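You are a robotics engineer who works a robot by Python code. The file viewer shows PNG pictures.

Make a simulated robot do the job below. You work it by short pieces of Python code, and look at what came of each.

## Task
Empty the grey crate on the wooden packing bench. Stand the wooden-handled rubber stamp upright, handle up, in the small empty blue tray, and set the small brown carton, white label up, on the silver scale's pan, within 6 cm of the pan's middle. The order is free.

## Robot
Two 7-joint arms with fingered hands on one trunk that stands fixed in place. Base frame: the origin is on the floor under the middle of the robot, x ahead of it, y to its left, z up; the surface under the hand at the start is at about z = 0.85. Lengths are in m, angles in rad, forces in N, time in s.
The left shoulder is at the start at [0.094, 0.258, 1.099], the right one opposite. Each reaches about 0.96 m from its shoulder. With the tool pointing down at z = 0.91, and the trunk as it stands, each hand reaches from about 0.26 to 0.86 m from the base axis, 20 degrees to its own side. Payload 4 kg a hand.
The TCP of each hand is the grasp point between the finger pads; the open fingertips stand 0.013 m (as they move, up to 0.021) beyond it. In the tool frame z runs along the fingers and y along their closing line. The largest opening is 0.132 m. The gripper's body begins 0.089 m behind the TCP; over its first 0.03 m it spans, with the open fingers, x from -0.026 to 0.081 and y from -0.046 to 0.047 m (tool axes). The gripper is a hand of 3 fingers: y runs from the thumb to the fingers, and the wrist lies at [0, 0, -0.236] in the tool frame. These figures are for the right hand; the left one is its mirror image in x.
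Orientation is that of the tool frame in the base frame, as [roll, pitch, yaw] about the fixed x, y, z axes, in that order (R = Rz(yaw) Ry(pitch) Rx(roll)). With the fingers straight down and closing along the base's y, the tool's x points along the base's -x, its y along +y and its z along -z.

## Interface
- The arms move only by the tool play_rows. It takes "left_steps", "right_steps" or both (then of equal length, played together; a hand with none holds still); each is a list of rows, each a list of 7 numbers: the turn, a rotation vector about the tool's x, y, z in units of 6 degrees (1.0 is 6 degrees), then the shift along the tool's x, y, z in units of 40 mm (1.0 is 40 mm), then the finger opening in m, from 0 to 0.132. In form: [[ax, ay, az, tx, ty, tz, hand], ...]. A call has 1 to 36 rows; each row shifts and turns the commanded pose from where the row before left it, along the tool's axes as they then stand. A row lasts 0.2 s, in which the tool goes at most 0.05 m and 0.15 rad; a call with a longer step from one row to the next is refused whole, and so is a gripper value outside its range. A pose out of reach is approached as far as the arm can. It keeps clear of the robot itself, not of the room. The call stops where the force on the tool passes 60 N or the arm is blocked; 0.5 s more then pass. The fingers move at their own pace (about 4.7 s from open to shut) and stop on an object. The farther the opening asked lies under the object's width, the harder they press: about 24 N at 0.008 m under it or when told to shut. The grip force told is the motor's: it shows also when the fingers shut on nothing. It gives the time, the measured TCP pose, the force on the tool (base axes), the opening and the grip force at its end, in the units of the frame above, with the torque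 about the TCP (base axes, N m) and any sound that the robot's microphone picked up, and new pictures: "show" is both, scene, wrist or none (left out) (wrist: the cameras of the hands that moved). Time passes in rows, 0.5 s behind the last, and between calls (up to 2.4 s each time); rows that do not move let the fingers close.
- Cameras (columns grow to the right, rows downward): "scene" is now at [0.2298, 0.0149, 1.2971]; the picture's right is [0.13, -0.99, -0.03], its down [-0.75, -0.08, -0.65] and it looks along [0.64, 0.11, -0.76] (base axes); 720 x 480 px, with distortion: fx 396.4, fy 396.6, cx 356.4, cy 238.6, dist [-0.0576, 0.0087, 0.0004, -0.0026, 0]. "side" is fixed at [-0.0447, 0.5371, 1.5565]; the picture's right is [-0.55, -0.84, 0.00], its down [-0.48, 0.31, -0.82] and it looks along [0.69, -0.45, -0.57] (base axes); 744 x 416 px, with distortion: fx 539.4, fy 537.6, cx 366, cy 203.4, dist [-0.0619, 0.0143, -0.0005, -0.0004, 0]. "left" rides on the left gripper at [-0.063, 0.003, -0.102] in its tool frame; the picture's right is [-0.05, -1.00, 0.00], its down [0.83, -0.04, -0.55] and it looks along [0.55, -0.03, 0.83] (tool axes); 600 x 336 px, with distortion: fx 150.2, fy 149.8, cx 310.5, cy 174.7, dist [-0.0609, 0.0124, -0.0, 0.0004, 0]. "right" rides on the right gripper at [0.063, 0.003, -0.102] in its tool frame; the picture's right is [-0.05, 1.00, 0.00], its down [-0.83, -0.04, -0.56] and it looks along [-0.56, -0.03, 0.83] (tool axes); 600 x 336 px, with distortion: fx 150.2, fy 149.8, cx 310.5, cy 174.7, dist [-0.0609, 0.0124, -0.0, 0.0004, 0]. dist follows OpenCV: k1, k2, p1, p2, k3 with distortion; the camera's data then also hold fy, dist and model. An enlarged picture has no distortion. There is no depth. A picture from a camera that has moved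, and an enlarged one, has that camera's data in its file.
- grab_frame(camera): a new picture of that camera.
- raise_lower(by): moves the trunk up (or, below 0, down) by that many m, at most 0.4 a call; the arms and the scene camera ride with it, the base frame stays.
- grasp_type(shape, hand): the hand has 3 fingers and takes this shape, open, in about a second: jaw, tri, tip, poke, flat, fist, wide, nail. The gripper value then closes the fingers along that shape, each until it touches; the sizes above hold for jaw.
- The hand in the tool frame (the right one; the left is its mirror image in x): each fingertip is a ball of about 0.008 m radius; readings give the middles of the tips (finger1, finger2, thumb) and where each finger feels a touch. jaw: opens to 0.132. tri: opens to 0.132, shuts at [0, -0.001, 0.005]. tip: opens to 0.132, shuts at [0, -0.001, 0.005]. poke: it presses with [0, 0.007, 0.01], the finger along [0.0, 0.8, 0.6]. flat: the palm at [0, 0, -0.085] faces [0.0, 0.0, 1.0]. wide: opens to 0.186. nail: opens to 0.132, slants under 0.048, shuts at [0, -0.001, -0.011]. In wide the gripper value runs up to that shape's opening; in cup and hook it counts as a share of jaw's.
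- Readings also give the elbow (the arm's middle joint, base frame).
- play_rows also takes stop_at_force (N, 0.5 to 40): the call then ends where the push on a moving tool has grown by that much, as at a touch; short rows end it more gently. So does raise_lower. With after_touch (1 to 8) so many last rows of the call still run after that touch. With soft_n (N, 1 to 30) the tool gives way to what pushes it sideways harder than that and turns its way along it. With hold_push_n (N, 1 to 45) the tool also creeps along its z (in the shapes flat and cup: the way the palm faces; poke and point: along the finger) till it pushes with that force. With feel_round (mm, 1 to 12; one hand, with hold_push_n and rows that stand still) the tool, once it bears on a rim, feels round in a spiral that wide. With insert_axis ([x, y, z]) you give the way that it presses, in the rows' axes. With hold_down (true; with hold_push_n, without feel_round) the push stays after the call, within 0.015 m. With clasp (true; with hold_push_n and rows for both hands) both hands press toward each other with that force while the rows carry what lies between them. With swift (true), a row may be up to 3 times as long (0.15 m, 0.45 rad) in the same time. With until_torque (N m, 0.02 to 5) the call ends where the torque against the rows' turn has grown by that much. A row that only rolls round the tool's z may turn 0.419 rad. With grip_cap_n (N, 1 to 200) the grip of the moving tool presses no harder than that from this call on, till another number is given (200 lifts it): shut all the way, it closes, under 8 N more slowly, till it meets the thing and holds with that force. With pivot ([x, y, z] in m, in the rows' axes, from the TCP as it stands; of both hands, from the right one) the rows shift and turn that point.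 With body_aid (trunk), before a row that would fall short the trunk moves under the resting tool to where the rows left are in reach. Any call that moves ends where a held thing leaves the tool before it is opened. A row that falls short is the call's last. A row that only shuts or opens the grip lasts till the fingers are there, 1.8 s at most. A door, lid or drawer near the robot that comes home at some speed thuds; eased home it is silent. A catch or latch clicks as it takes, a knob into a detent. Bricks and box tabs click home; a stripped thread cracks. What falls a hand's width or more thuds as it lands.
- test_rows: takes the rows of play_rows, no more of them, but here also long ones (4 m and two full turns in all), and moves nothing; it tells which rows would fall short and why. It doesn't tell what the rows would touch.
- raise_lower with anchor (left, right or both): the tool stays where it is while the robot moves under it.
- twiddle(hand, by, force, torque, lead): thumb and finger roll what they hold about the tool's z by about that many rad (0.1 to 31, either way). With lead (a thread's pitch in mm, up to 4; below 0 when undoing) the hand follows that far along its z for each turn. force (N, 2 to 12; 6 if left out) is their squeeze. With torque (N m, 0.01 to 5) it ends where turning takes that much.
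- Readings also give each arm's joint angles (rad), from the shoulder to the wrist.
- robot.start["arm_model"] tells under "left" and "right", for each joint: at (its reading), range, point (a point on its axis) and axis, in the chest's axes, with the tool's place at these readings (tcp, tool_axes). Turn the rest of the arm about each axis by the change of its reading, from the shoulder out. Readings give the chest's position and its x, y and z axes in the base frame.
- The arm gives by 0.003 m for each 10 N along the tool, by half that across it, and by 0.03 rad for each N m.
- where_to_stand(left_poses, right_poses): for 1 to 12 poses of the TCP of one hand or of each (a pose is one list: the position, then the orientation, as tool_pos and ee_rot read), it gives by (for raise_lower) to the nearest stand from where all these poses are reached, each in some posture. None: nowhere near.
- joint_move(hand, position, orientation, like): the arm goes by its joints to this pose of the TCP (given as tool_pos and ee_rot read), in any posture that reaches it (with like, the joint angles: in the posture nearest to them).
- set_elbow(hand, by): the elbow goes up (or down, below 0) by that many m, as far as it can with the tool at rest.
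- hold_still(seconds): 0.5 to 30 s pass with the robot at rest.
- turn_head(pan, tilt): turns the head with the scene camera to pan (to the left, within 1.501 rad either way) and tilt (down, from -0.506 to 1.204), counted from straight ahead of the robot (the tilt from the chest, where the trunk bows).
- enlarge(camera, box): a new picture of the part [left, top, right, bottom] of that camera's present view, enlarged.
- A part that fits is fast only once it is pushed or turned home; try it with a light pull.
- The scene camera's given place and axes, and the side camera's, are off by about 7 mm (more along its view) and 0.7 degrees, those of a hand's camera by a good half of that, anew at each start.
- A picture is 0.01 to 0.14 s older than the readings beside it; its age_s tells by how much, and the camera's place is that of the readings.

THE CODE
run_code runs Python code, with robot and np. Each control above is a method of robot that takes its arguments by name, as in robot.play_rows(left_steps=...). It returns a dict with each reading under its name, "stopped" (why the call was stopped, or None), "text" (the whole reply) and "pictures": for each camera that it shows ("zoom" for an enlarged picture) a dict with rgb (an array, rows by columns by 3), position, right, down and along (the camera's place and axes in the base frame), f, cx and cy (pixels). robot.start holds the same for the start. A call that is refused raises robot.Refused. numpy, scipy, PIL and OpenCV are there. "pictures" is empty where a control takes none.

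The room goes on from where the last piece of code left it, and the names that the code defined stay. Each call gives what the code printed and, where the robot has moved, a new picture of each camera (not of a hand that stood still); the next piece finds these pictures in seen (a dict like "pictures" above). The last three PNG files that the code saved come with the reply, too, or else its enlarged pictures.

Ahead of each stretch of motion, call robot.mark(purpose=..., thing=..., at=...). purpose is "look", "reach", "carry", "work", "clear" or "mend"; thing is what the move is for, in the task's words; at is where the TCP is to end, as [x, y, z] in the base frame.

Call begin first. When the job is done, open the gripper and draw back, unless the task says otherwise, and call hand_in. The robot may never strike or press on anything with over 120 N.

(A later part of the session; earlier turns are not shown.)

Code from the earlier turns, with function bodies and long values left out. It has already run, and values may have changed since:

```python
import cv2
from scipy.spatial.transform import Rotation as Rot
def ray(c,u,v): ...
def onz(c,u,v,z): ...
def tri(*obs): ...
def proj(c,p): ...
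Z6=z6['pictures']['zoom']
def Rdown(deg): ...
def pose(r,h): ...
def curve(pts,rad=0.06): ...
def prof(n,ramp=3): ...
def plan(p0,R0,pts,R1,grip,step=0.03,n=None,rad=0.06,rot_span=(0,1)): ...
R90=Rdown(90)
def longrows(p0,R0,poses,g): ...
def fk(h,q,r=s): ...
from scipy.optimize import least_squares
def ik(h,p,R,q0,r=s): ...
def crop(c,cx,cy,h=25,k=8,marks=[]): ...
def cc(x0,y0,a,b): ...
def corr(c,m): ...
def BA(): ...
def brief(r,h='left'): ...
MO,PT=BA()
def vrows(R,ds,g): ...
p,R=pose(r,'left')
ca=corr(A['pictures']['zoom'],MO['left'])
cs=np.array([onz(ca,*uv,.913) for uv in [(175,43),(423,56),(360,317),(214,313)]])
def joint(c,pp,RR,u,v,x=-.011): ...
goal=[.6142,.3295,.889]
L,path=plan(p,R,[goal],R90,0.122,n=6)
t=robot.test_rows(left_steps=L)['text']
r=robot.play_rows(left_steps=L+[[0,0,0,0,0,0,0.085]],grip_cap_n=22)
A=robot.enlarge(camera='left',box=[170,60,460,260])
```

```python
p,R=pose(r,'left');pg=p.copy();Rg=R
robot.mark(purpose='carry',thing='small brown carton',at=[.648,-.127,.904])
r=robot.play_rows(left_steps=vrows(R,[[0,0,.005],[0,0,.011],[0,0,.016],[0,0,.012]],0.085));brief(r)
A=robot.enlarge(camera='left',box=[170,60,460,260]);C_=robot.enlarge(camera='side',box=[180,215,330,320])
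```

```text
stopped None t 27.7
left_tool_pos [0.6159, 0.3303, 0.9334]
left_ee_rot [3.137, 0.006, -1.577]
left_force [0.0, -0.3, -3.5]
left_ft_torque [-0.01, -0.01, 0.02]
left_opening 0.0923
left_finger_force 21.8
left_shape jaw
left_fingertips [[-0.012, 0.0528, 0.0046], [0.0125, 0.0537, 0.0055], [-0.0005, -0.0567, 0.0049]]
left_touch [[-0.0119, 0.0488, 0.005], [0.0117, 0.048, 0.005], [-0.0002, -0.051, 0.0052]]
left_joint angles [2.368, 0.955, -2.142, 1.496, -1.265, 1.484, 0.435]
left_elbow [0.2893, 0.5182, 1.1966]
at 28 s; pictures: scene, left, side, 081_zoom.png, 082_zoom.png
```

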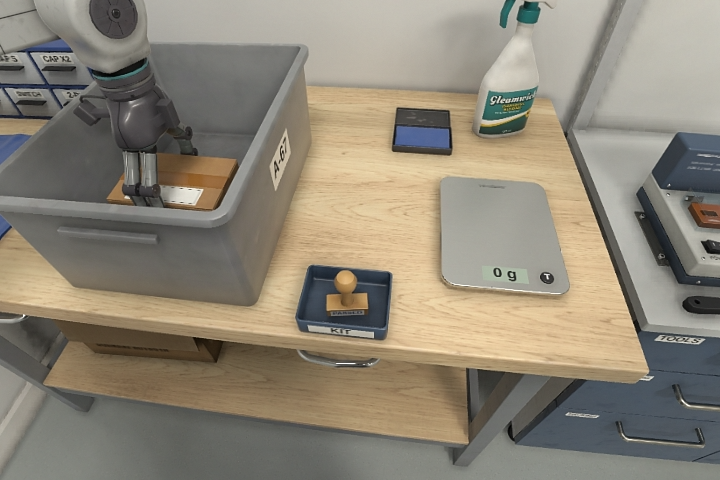

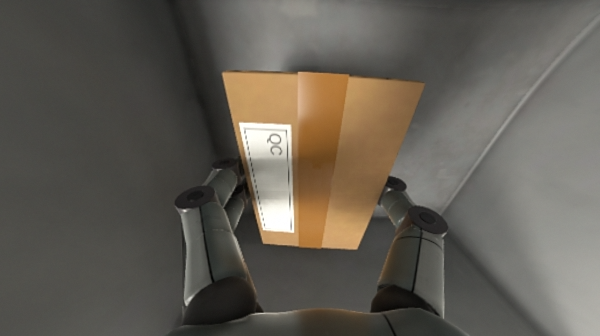

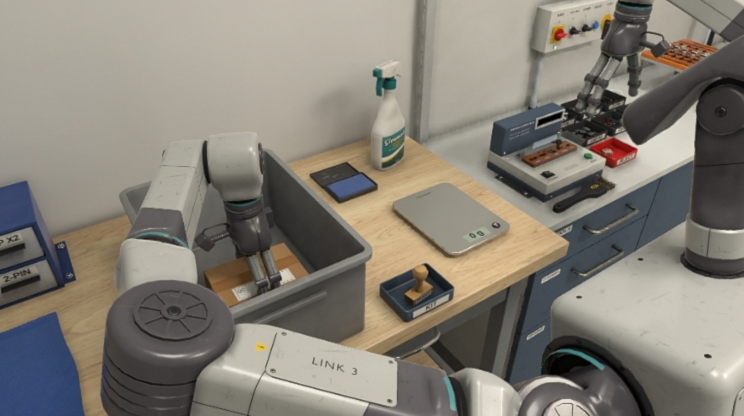

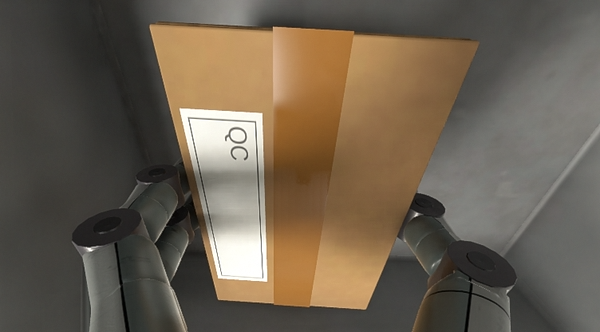

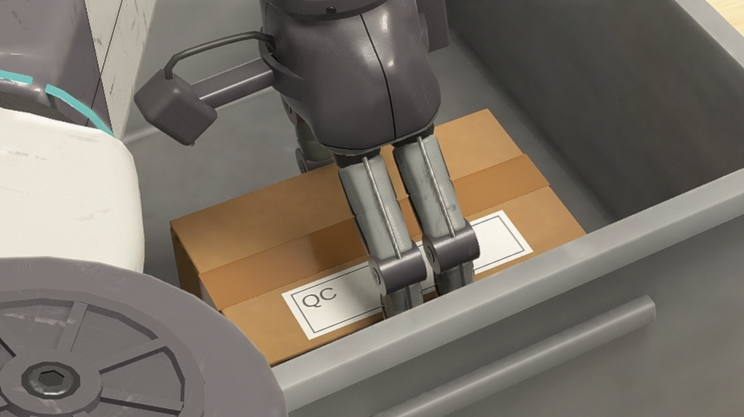

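```python
p,R=pose(r,'left')
def boxpose(c,uvs,pp,RR):
    c=corr(c,MO['left'])
    M=np.array([[-.05,.075,0],[.05,.075,0],[.05,-.075,0],[-.05,-.075,0]])
    f=lambda x:np.concatenate([proj(c,x[:3]+Rot.from_rotvec(x[3:]).apply(m))-uv for m,uv in zip(M,uvs)])
    o=least_squares(f,np.r_[pp+[0,0,.02],0,0,0]);return o.x[:3]-pp,np.degrees(o.x[3:]),abs(o.fun).max()
Aprev=A['pictures']['zoom']
print(boxpose(Aprev,[(149,24),(479,41),(367,308),(218,300)],p,R))
print('before',boxpose(Aprev,[(134,20),(491,39),(372,323),(212,319)],p,R))
A=robot.enlarge(camera='left',box=[170,60,460,260])
def flow(a,b):
    g0=cv2.cvtColor(a['rgb'],cv2.COLOR_RGB2GRAY);g1=cv2.cvtColor(b['rgb'],cv2.COLOR_RGB2GRAY)
    pts=np.float32([(149,24),(479,41),(367,308),(218,300),(180,109),(263,113),(267,281)]).reshape(-1,1,2)
    q,_,_=cv2.calcOpticalFlowPyrLK(g0,g1,pts,None);return (q-pts).reshape(-1,2).round(1)
print(flow(Aprev,A['pictures']['zoom']))
```

```text
(array([ 0.0018, -0.0025,  0.017 ]), array([ 1.6752, -2.1804,  0.4214]), np.float64(0.32603478403103736))
before (array([ 0.0017, -0.002 ,  0.0258]), array([-0.3932, -0.5272,  0.4195]), np.float64(0.22423507376549878))
[[ 0.1  0.2]
 [-0.3  0.3]
 [-0.  -0.1]
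 [ 0.1 -0.1]
 [ 0.1  0.1]
 [-0.1  0. ]
 [-0.1 -0.1]]
at 28 s; pictures: 084_zoom.png
```

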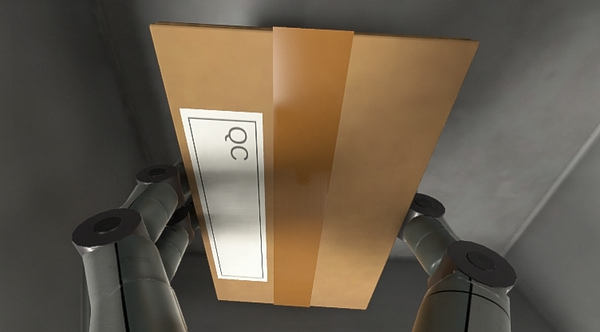

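```python
r=robot.hold_still(seconds=0.7);brief(r)
A=robot.enlarge(camera='left',box=[170,60,460,260])
print(flow(Aprev,A['pictures']['zoom']))
```

```text
stopped None t 28.4
left_tool_pos [0.6159, 0.3304, 0.9329]
left_ee_rot [3.137, 0.006, -1.577]
left_force [-1.1, -0.4, -3.7]
left_mean force [-0.01, -0.28, -3.05]
left_ft_torque [-0.01, 0.04, -0.04]
left_opening 0.0923
left_finger_force 22.0
left_shape jaw
left_fingertips [[-0.012, 0.0528, 0.0046], [0.0125, 0.0537, 0.0055], [-0.0005, -0.0567, 0.0049]]
left_touch [[-0.0119, 0.0478, 0.0052], [0.0121, 0.0481, 0.0052], [0.0002, -0.0502, 0.0042]]
left_joint angles [2.368, 0.955, -2.142, 1.497, -1.265, 1.484, 0.436]
left_elbow [0.2893, 0.5182, 1.1966]
[[ 0.1  0.1]
 [-0.1  0.1]
 [-0.  -0. ]
 [ 0.1 -0. ]
 [ 0.1  0. ]
 [-0.   0. ]
 [-0.  -0.1]]
at 28 s; pictures: scene, side, 086_zoom.png
```

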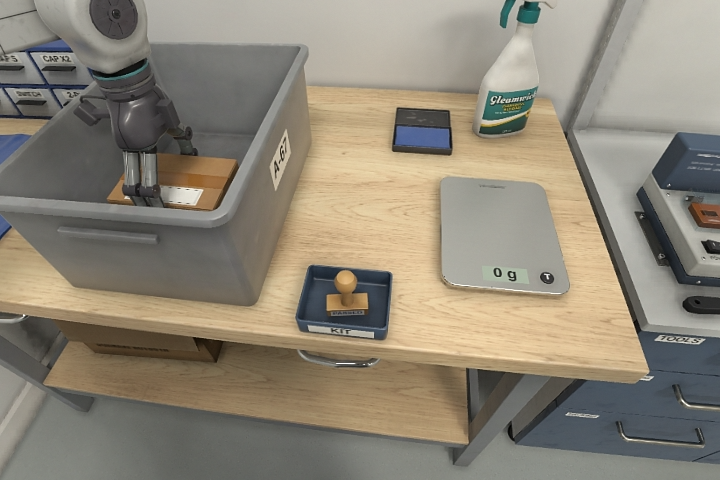

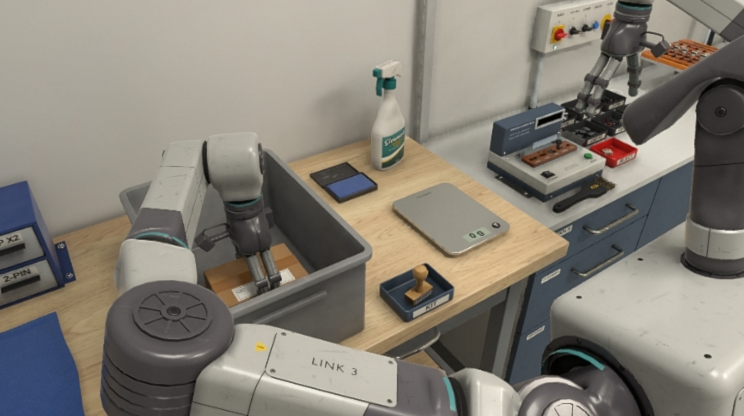

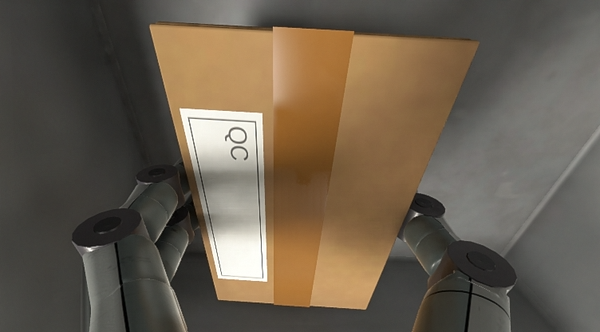

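```python
p,R=pose(r,'left')
r=robot.play_rows(left_steps=vrows(R,[[0,0,.005],[0,0,.011],[0,0,.016],[0,0,.014],[0,0,.007]],0.085));brief(r)
A=robot.enlarge(camera='left',box=[170,60,460,260])
print(flow(Aprev,A['pictures']['zoom']))
```

```text
stopped None t 29.9
left_tool_pos [0.6146, 0.3286, 0.9852]
left_ee_rot [3.137, 0.006, -1.577]
left_force [-0.2, 0.4, -3.9]
left_ft_torque [0.0, -0.03, -0.02]
left_opening 0.0923
left_finger_force 22.4
left_shape jaw
left_fingertips [[-0.012, 0.0528, 0.0046], [0.0125, 0.0537, 0.0055], [-0.0005, -0.0567, 0.0049]]
left_touch [[-0.0121, 0.0479, 0.0045], [0.0121, 0.0482, 0.0056], [0.0, -0.0512, 0.0058]]
left_joint angles [2.423, 0.941, -2.096, 1.463, -1.239, 1.585, 0.429]
left_elbow [0.2863, 0.5171, 1.212]
[[ 0.4 -0.2]
 [ 0.4 -1.1]
 [-0.   0.1]
 [-0.   0.1]
 [ 0.1  0.1]
 [-0.1  0. ]
 [-0.1 -0.1]]
at 30 s; pictures: scene, left, side, 089_zoom.png
```

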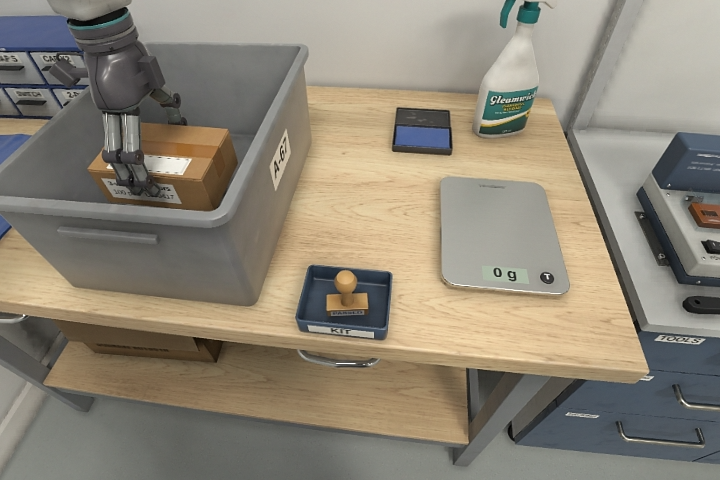

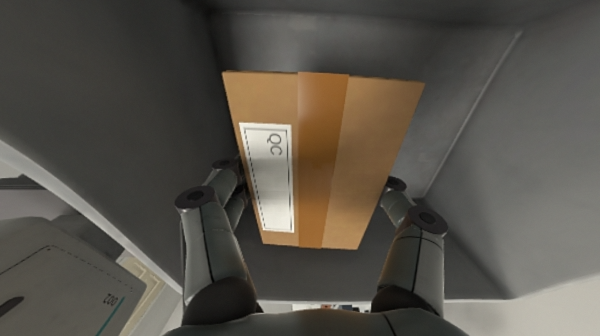

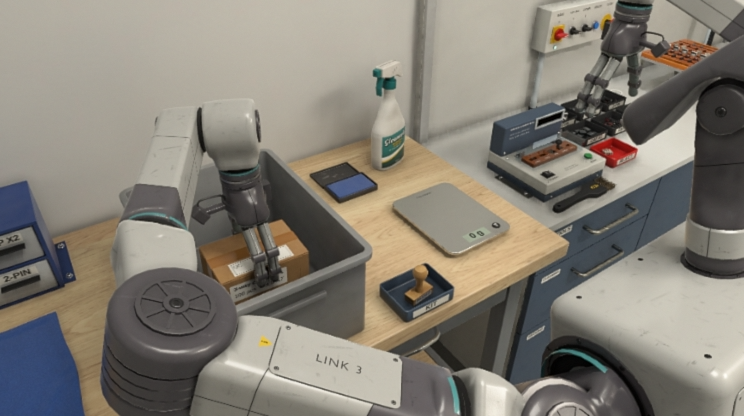

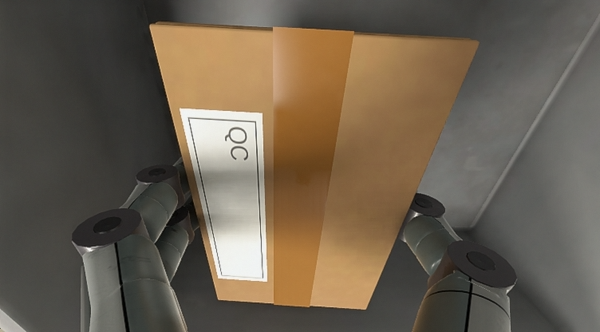

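```python
B=robot.enlarge(camera='scene',box=[80,110,250,225]);C_=robot.enlarge(camera='side',box=[180,205,330,310])
c6=corr(Z6,MO['scene'])
cs=np.array([onz(c6,*uv,.868) for uv in [(126,42),(468,60),(570,432),(130,396)]]);print(cs,cs.mean(0))
print('display',[onz(c6,*uv,.868) for uv in [(264,334),(415,345),(420,393)]])
p,R=pose(r,'left')
tilt=Rot.from_rotvec(np.radians([1.9,-1.9,0.4]))
Rp=tilt.inv()*R
goal=[.645,-.125,.94]
L,path=plan(p,R,[[p[0],p[1],1.115],[.625,.05,1.115],[.643,-.12,1.0],goal],Rp,0.085,rad=[.07,.06,.04],step=.026)
print(len(L));print(path)
print(robot.test_rows(left_steps=L+vrows(Rp,[[0,0,-.02]]*2,.085))['text'])
```

```text
[[ 0.7567 -0.0464  0.868 ]
 [ 0.7603 -0.2151  0.868 ]
 [ 0.5401 -0.2146  0.868 ]
 [ 0.5376 -0.0459  0.868 ]] [ 0.6487 -0.1305  0.868 ]
display [array([ 0.5751, -0.1012,  0.868 ]), array([ 0.5763, -0.1619,  0.868 ]), array([ 0.5522, -0.1602,  0.868 ])]
27
[[ 0.6146  0.3286  0.9913]
 [ 0.6146  0.3286  1.0062]
 [ 0.6146  0.3286  1.0298]
 [ 0.6146  0.3281  1.056 ]
 [ 0.6148  0.322   1.0814]
 [ 0.6154  0.3061  1.1018]
 [ 0.6163  0.2824  1.1125]
 [ 0.6173  0.2564  1.115 ]
 [ 0.6183  0.2302  1.115 ]
 [ 0.6193  0.204   1.115 ]
 [ 0.6202  0.1778  1.115 ]
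 [ 0.6212  0.1516  1.115 ]
 [ 0.6222  0.1254  1.115 ]
 [ 0.6232  0.0992  1.1147]
 [ 0.6245  0.0732  1.1117]
 [ 0.6261  0.0479  1.1051]
 [ 0.628   0.0237  1.0951]
 [ 0.6302  0.0012  1.0819]
 [ 0.6325 -0.0205  1.0673]
 [ 0.6348 -0.0421  1.0527]
 [ 0.637  -0.0638  1.0381]
 [ 0.6393 -0.0854  1.0234]
 [ 0.6415 -0.105   1.0063]
 [ 0.6433 -0.1182  0.9838]
 [ 0.6443 -0.1232  0.9609]
 [ 0.6448 -0.1245  0.9461]
 [ 0.645  -0.125   0.94  ]]
every row is in reach
left fingertips at the last pose, as now bent (base frame): [[0.595, -0.11, 0.898], [0.595, -0.134, 0.899], [0.705, -0.123, 0.894]]
at 30 s; pictures: scene, side, 091_zoom.png, 092_zoom.png
```

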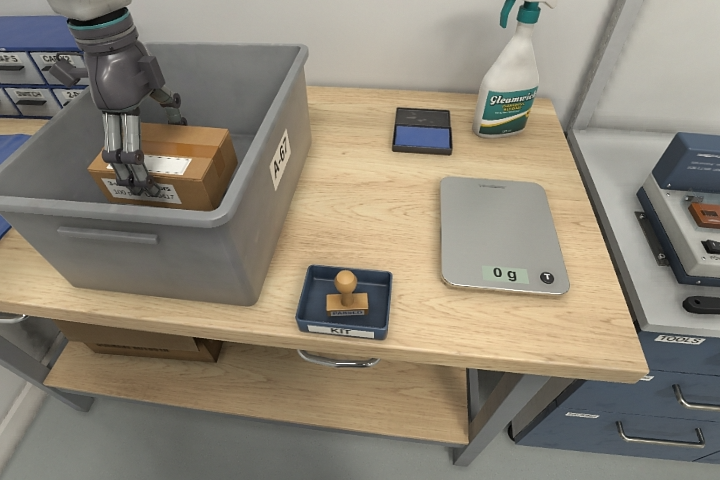

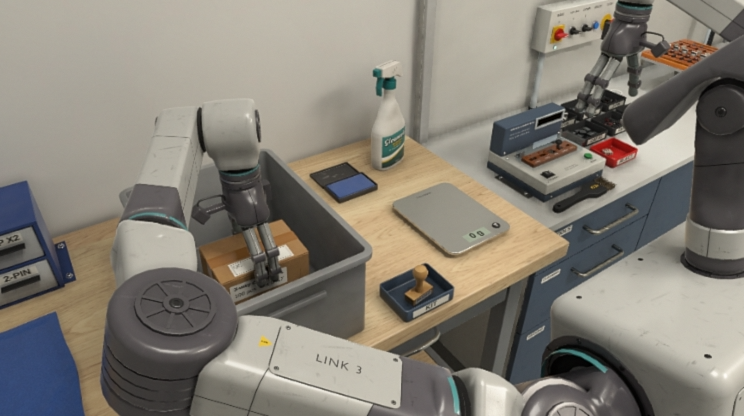

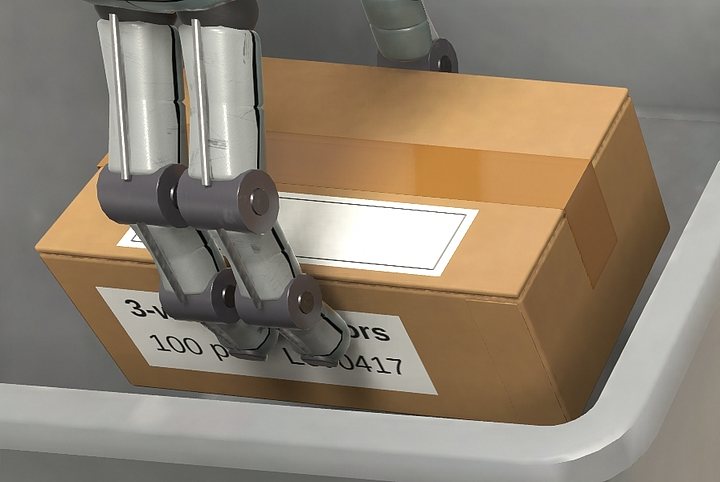

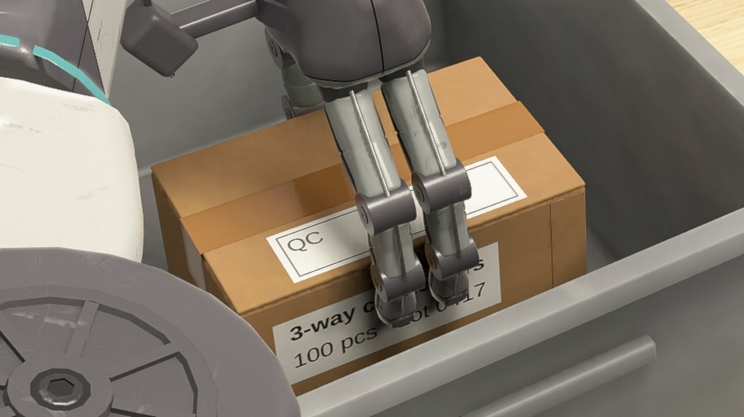

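```python
goal=[.646,-.126,.935]
L,path=plan(p,R,[[p[0],p[1],1.115],[.625,.05,1.115],[.644,-.121,1.0],goal],Rp,0.085,rad=[.07,.06,.04],step=.026)
t=robot.test_rows(left_steps=L+vrows(Rp,[[0,0,-.015]]*2,.085))['text'];print(t)
assert t.startswith('every row')
robot.mark(purpose='carry',thing='small brown carton',at=[.646,-.126,.912])
r=robot.play_rows(left_steps=L);brief(r)
A=robot.enlarge(camera='left',box=[170,60,460,260])
print(flow(Aprev,A['pictures']['zoom']))
B=robot.enlarge(camera='scene',box=[410,140,620,310]);C_=robot.enlarge(camera='side',box=[370,150,530,270])
```

```text
every row is in reach
left fingertips at the last pose, as now bent (base frame): [[0.596, -0.111, 0.903], [0.596, -0.135, 0.904], [0.706, -0.124, 0.899]]
stopped None t 36.2
left_tool_pos [0.648, -0.1236, 0.936]
left_ee_rot [3.109, -0.031, -1.581]
left_force [-0.1, -0.6, -4.1]
left_ft_torque [0.02, -0.02, 0.0]
left_opening 0.0914
left_finger_force 19.3
left_shape jaw
left_fingertips [[-0.012, 0.0528, 0.0046], [0.0125, 0.0537, 0.0055], [-0.0003, -0.0573, 0.0043]]
left_touch [[-0.0118, 0.0478, 0.0049], [0.0125, 0.048, 0.0052], [0.0001, -0.0504, 0.0051]]
left_joint angles [2.128, -0.15, -2.0, 0.728, -0.977, 1.494, 0.777]
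left_elbow [0.4154, 0.1765, 1.1854]
[[-156.3 -114.1]
 [   2.9 -132. ]
 [  56.3  108.6]
 [ -32.3  127.1]
 [-163.2 -145.4]
 [   1.4    0.3]
 [ -27.   136.4]]
at 36 s; pictures: scene, left, side, 097_zoom.png, 098_zoom.png, 099_zoom.png
```

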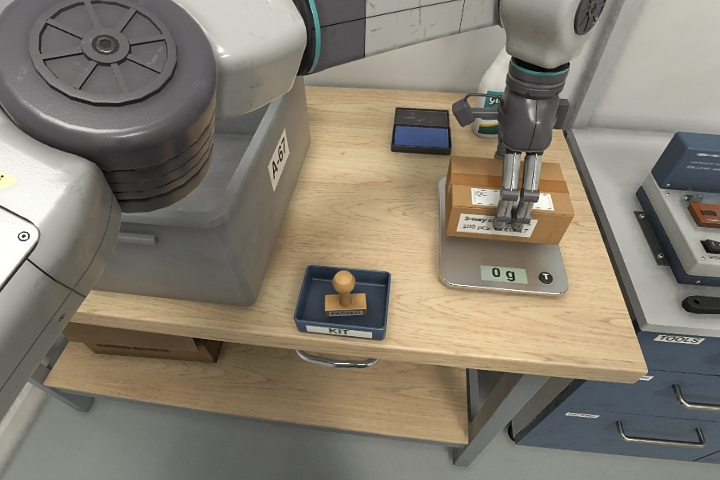

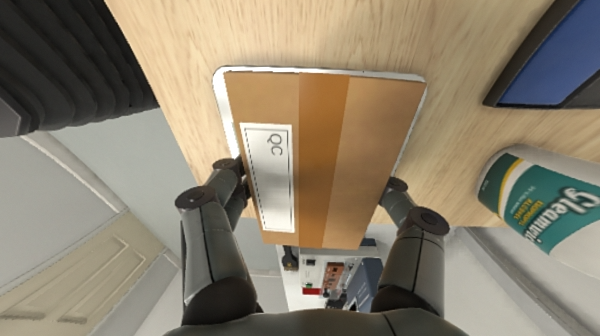

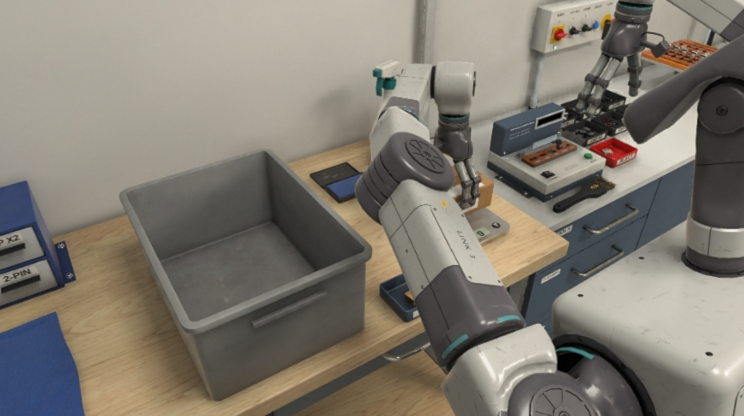

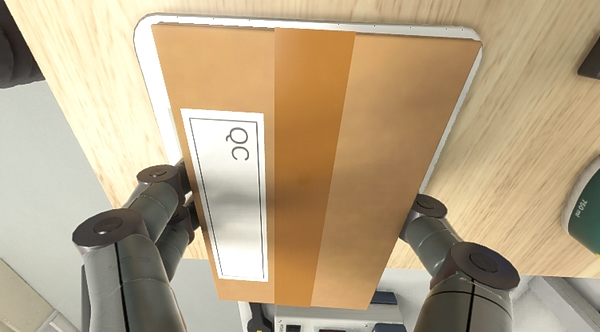

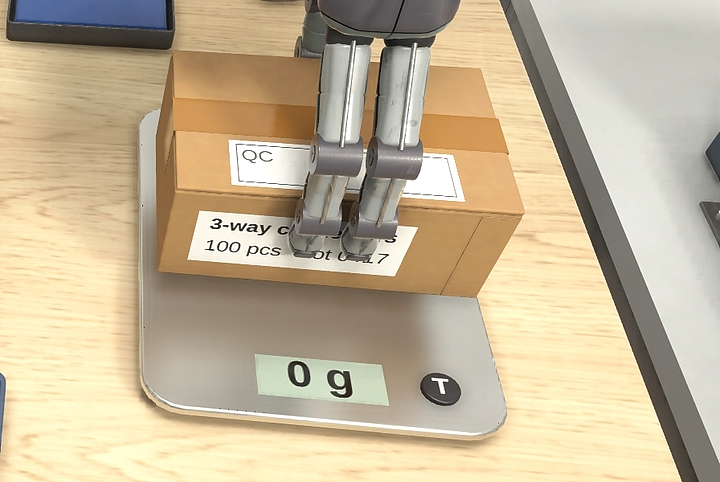

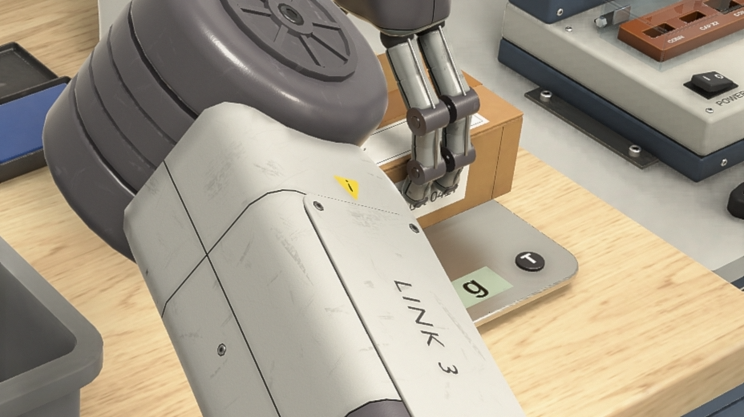

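```python
p,R=pose(r,'left')
print(boxpose(A['pictures']['zoom'],[(150,25),(481,42),(368,309),(219,300)],p,R))
ds=[[0,-.0008,-.0045]]*4+[[0,0,-.0015]]*10
r=robot.play_rows(left_steps=vrows(R,ds,0.085),stop_at_force=3);brief(r)
B=robot.enlarge(camera='scene',box=[410,140,620,310]);C_=robot.enlarge(camera='side',box=[370,150,530,270])
```

```text
(array([ 0.0006, -0.0009,  0.0171]), array([-0.4444, -0.7427,  0.1241]), np.float64(0.34940417877936625))
stopped stopped in row 12 (left hand): the force on the tool changed by as much as was asked; the commanded pose now lies on the row's line, as far along as the tool got t 39.1
left_tool_pos [0.6472, -0.127, 0.9109]
left_ee_rot [3.105, -0.032, -1.581]
left_force [-0.2, 0.2, -2.8]
left_ft_torque [0.02, 0.0, 0.0]
left_opening 0.0914
left_finger_force 18.9
left_shape jaw
left_fingertips [[-0.012, 0.0528, 0.0046], [0.0125, 0.0537, 0.0055], [-0.0003, -0.0573, 0.0043]]
left_touch [[-0.0121, 0.0479, 0.0056], [0.0119, 0.0478, 0.0056], [0.0001, -0.0514, 0.0051]]
left_joint angles [2.089, -0.164, -2.011, 0.717, -0.991, 1.464, 0.778]
left_elbow [0.4162, 0.1765, 1.171]
stopped in row 12 (left hand) the force on the tool changed by as much as was asked; the commanded pose now lies on the row's line, as far along as the tool got
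at 39 s; pictures: scene, left, side, 102_zoom.png, 103_zoom.png
```

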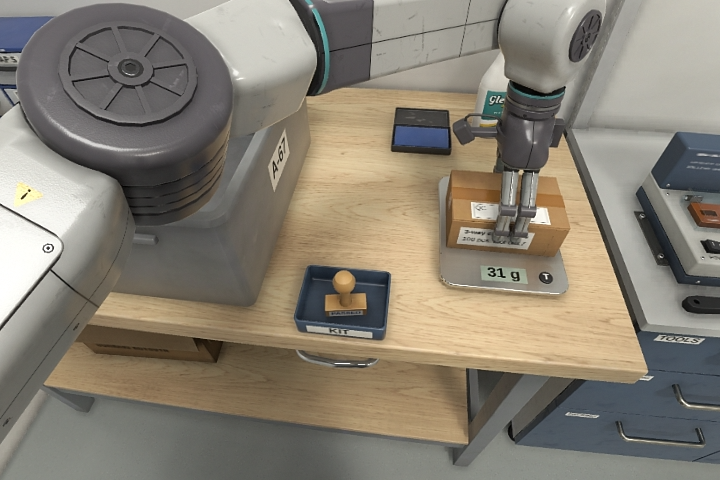

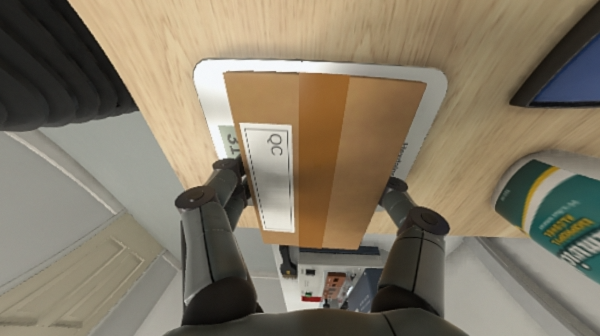

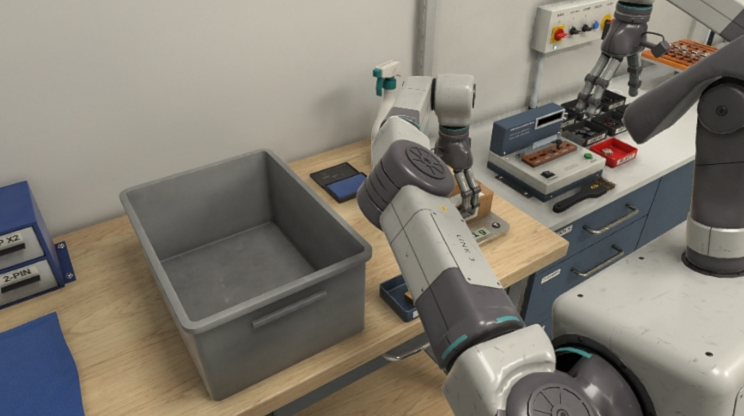

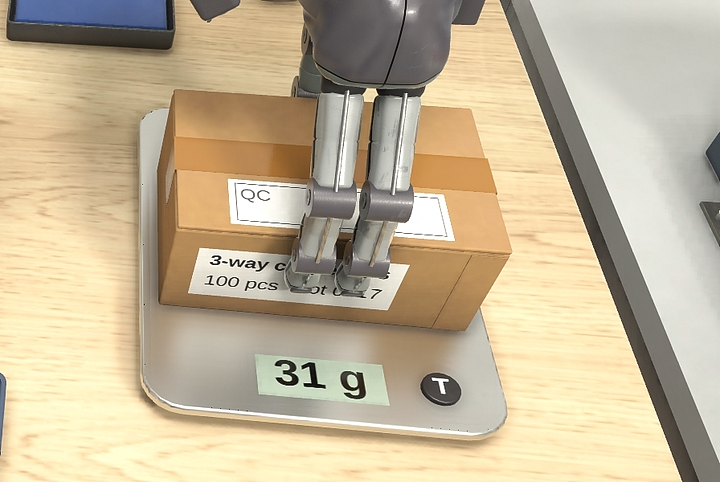

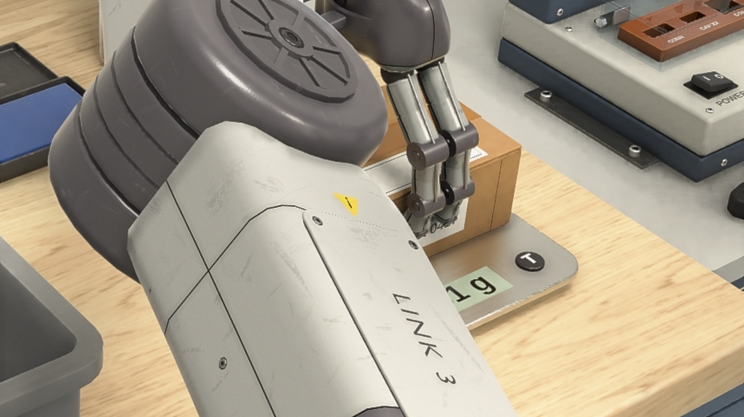

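```python
p,R=pose(r,'left')
goal=[.58,.03,1.10]
L,path=plan(p-[0,0,.001],R,[[p[0]-.001,p[1]+.002,1.0],goal],R90,0.132,rad=.04,step=.03)
rows=vrows(R,[[0,0,-.001]],0.085)+[[0,0,0,0,0,0,0.125]]+L
t=robot.test_rows(left_steps=rows)['text'];print(t)
assert t.startswith('every row')
robot.mark(purpose='clear',thing='small brown carton',at=goal)
r=robot.play_rows(left_steps=rows);brief(r)
A=robot.enlarge(camera='scene',box=[280,245,420,350]);B=robot.enlarge(camera='scene',box=[410,140,620,310]);C_=robot.enlarge(camera='right',box=[345,70,535,200])
```

```text
every row is in reach
left fingertips at the last pose, as now bent (base frame): [[0.528, 0.041, 1.094], [0.528, 0.017, 1.094], [0.638, 0.03, 1.095]]
stopped None t 44.1
left_tool_pos [0.5802, 0.0294, 1.1002]
left_ee_rot [3.134, 0.001, -1.572]
left_force [0.6, -0.2, -0.4]
left_ft_torque [-0.01, -0.01, -0.01]
left_opening 0.1315
left_finger_force 0.0
left_shape jaw
left_fingertips [[-0.0118, 0.0741, 0.0053], [0.0125, 0.074, 0.0057], [0.0, -0.075, 0.0044]]
left_joint angles [2.459, 0.325, -1.895, 1.267, -0.974, 1.663, 0.869]
left_elbow [0.3672, 0.3371, 1.2891]
at 44 s; pictures: scene, left, side, 107_zoom.png, 108_zoom.png, 109_zoom.png
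```

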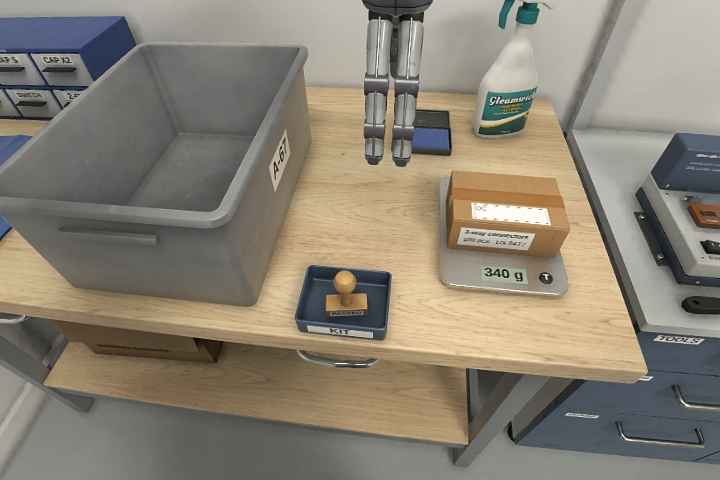

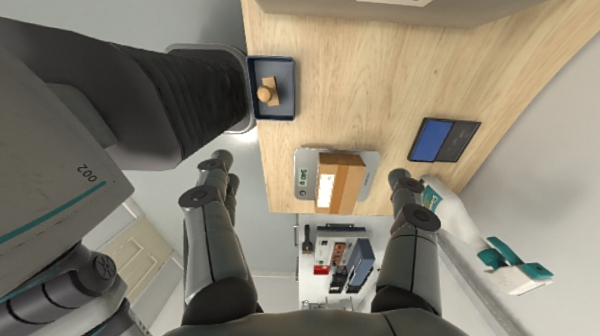

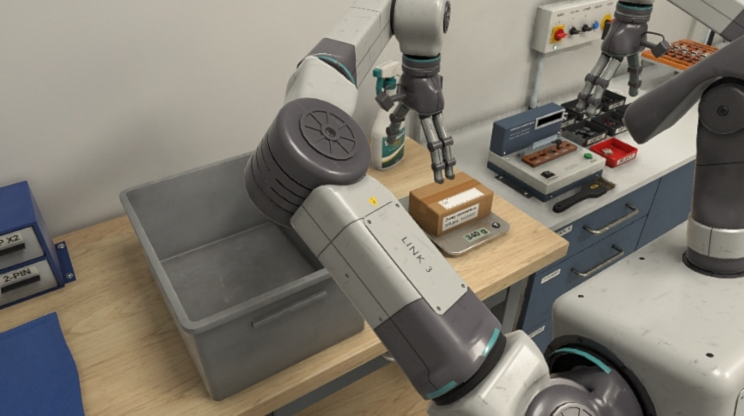

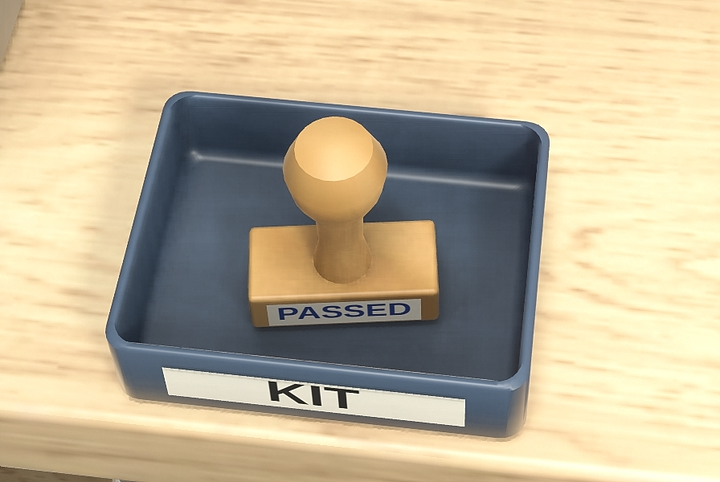

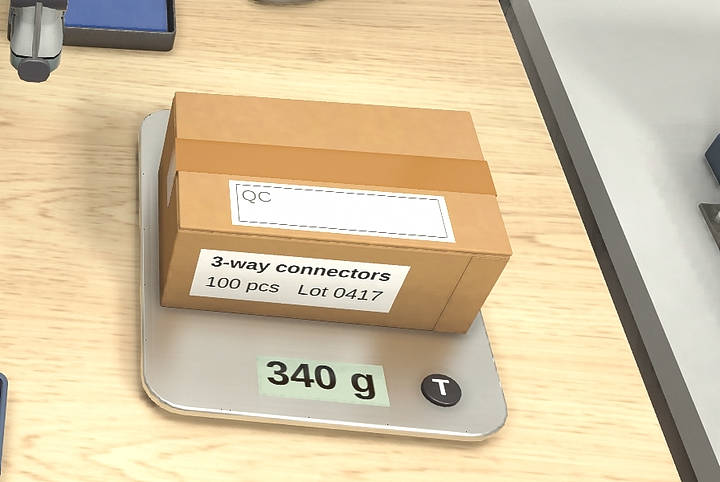

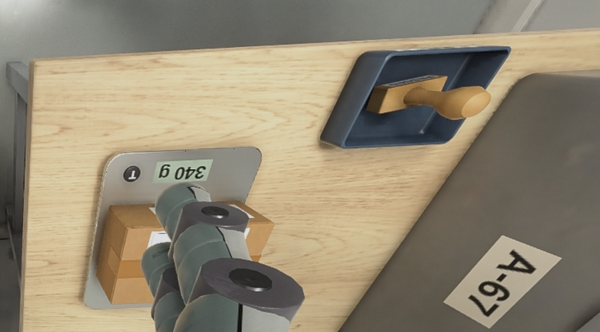

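```python
cb=corr(B['pictures']['zoom'],MO['scene'])
k=np.array([onz(cb,*uv,.928) for uv in [(174,92),(471,111),(511,255),(179,229)]])
print(k,k.mean(0),'off the middle by',np.linalg.norm((k.mean(0)-cs.mean(0))[:2]))
```

```text
[[ 0.6995 -0.0555  0.928 ]
 [ 0.6992 -0.2052  0.928 ]
 [ 0.5984 -0.2029  0.928 ]
 [ 0.599  -0.0551  0.928 ]] [ 0.649  -0.1297  0.928 ] off the middle by 0.0008795689832811326
at 44 s; pictures: none, as the robot has not moved
```

Request:
hand_in()

```text
Handed in.
```

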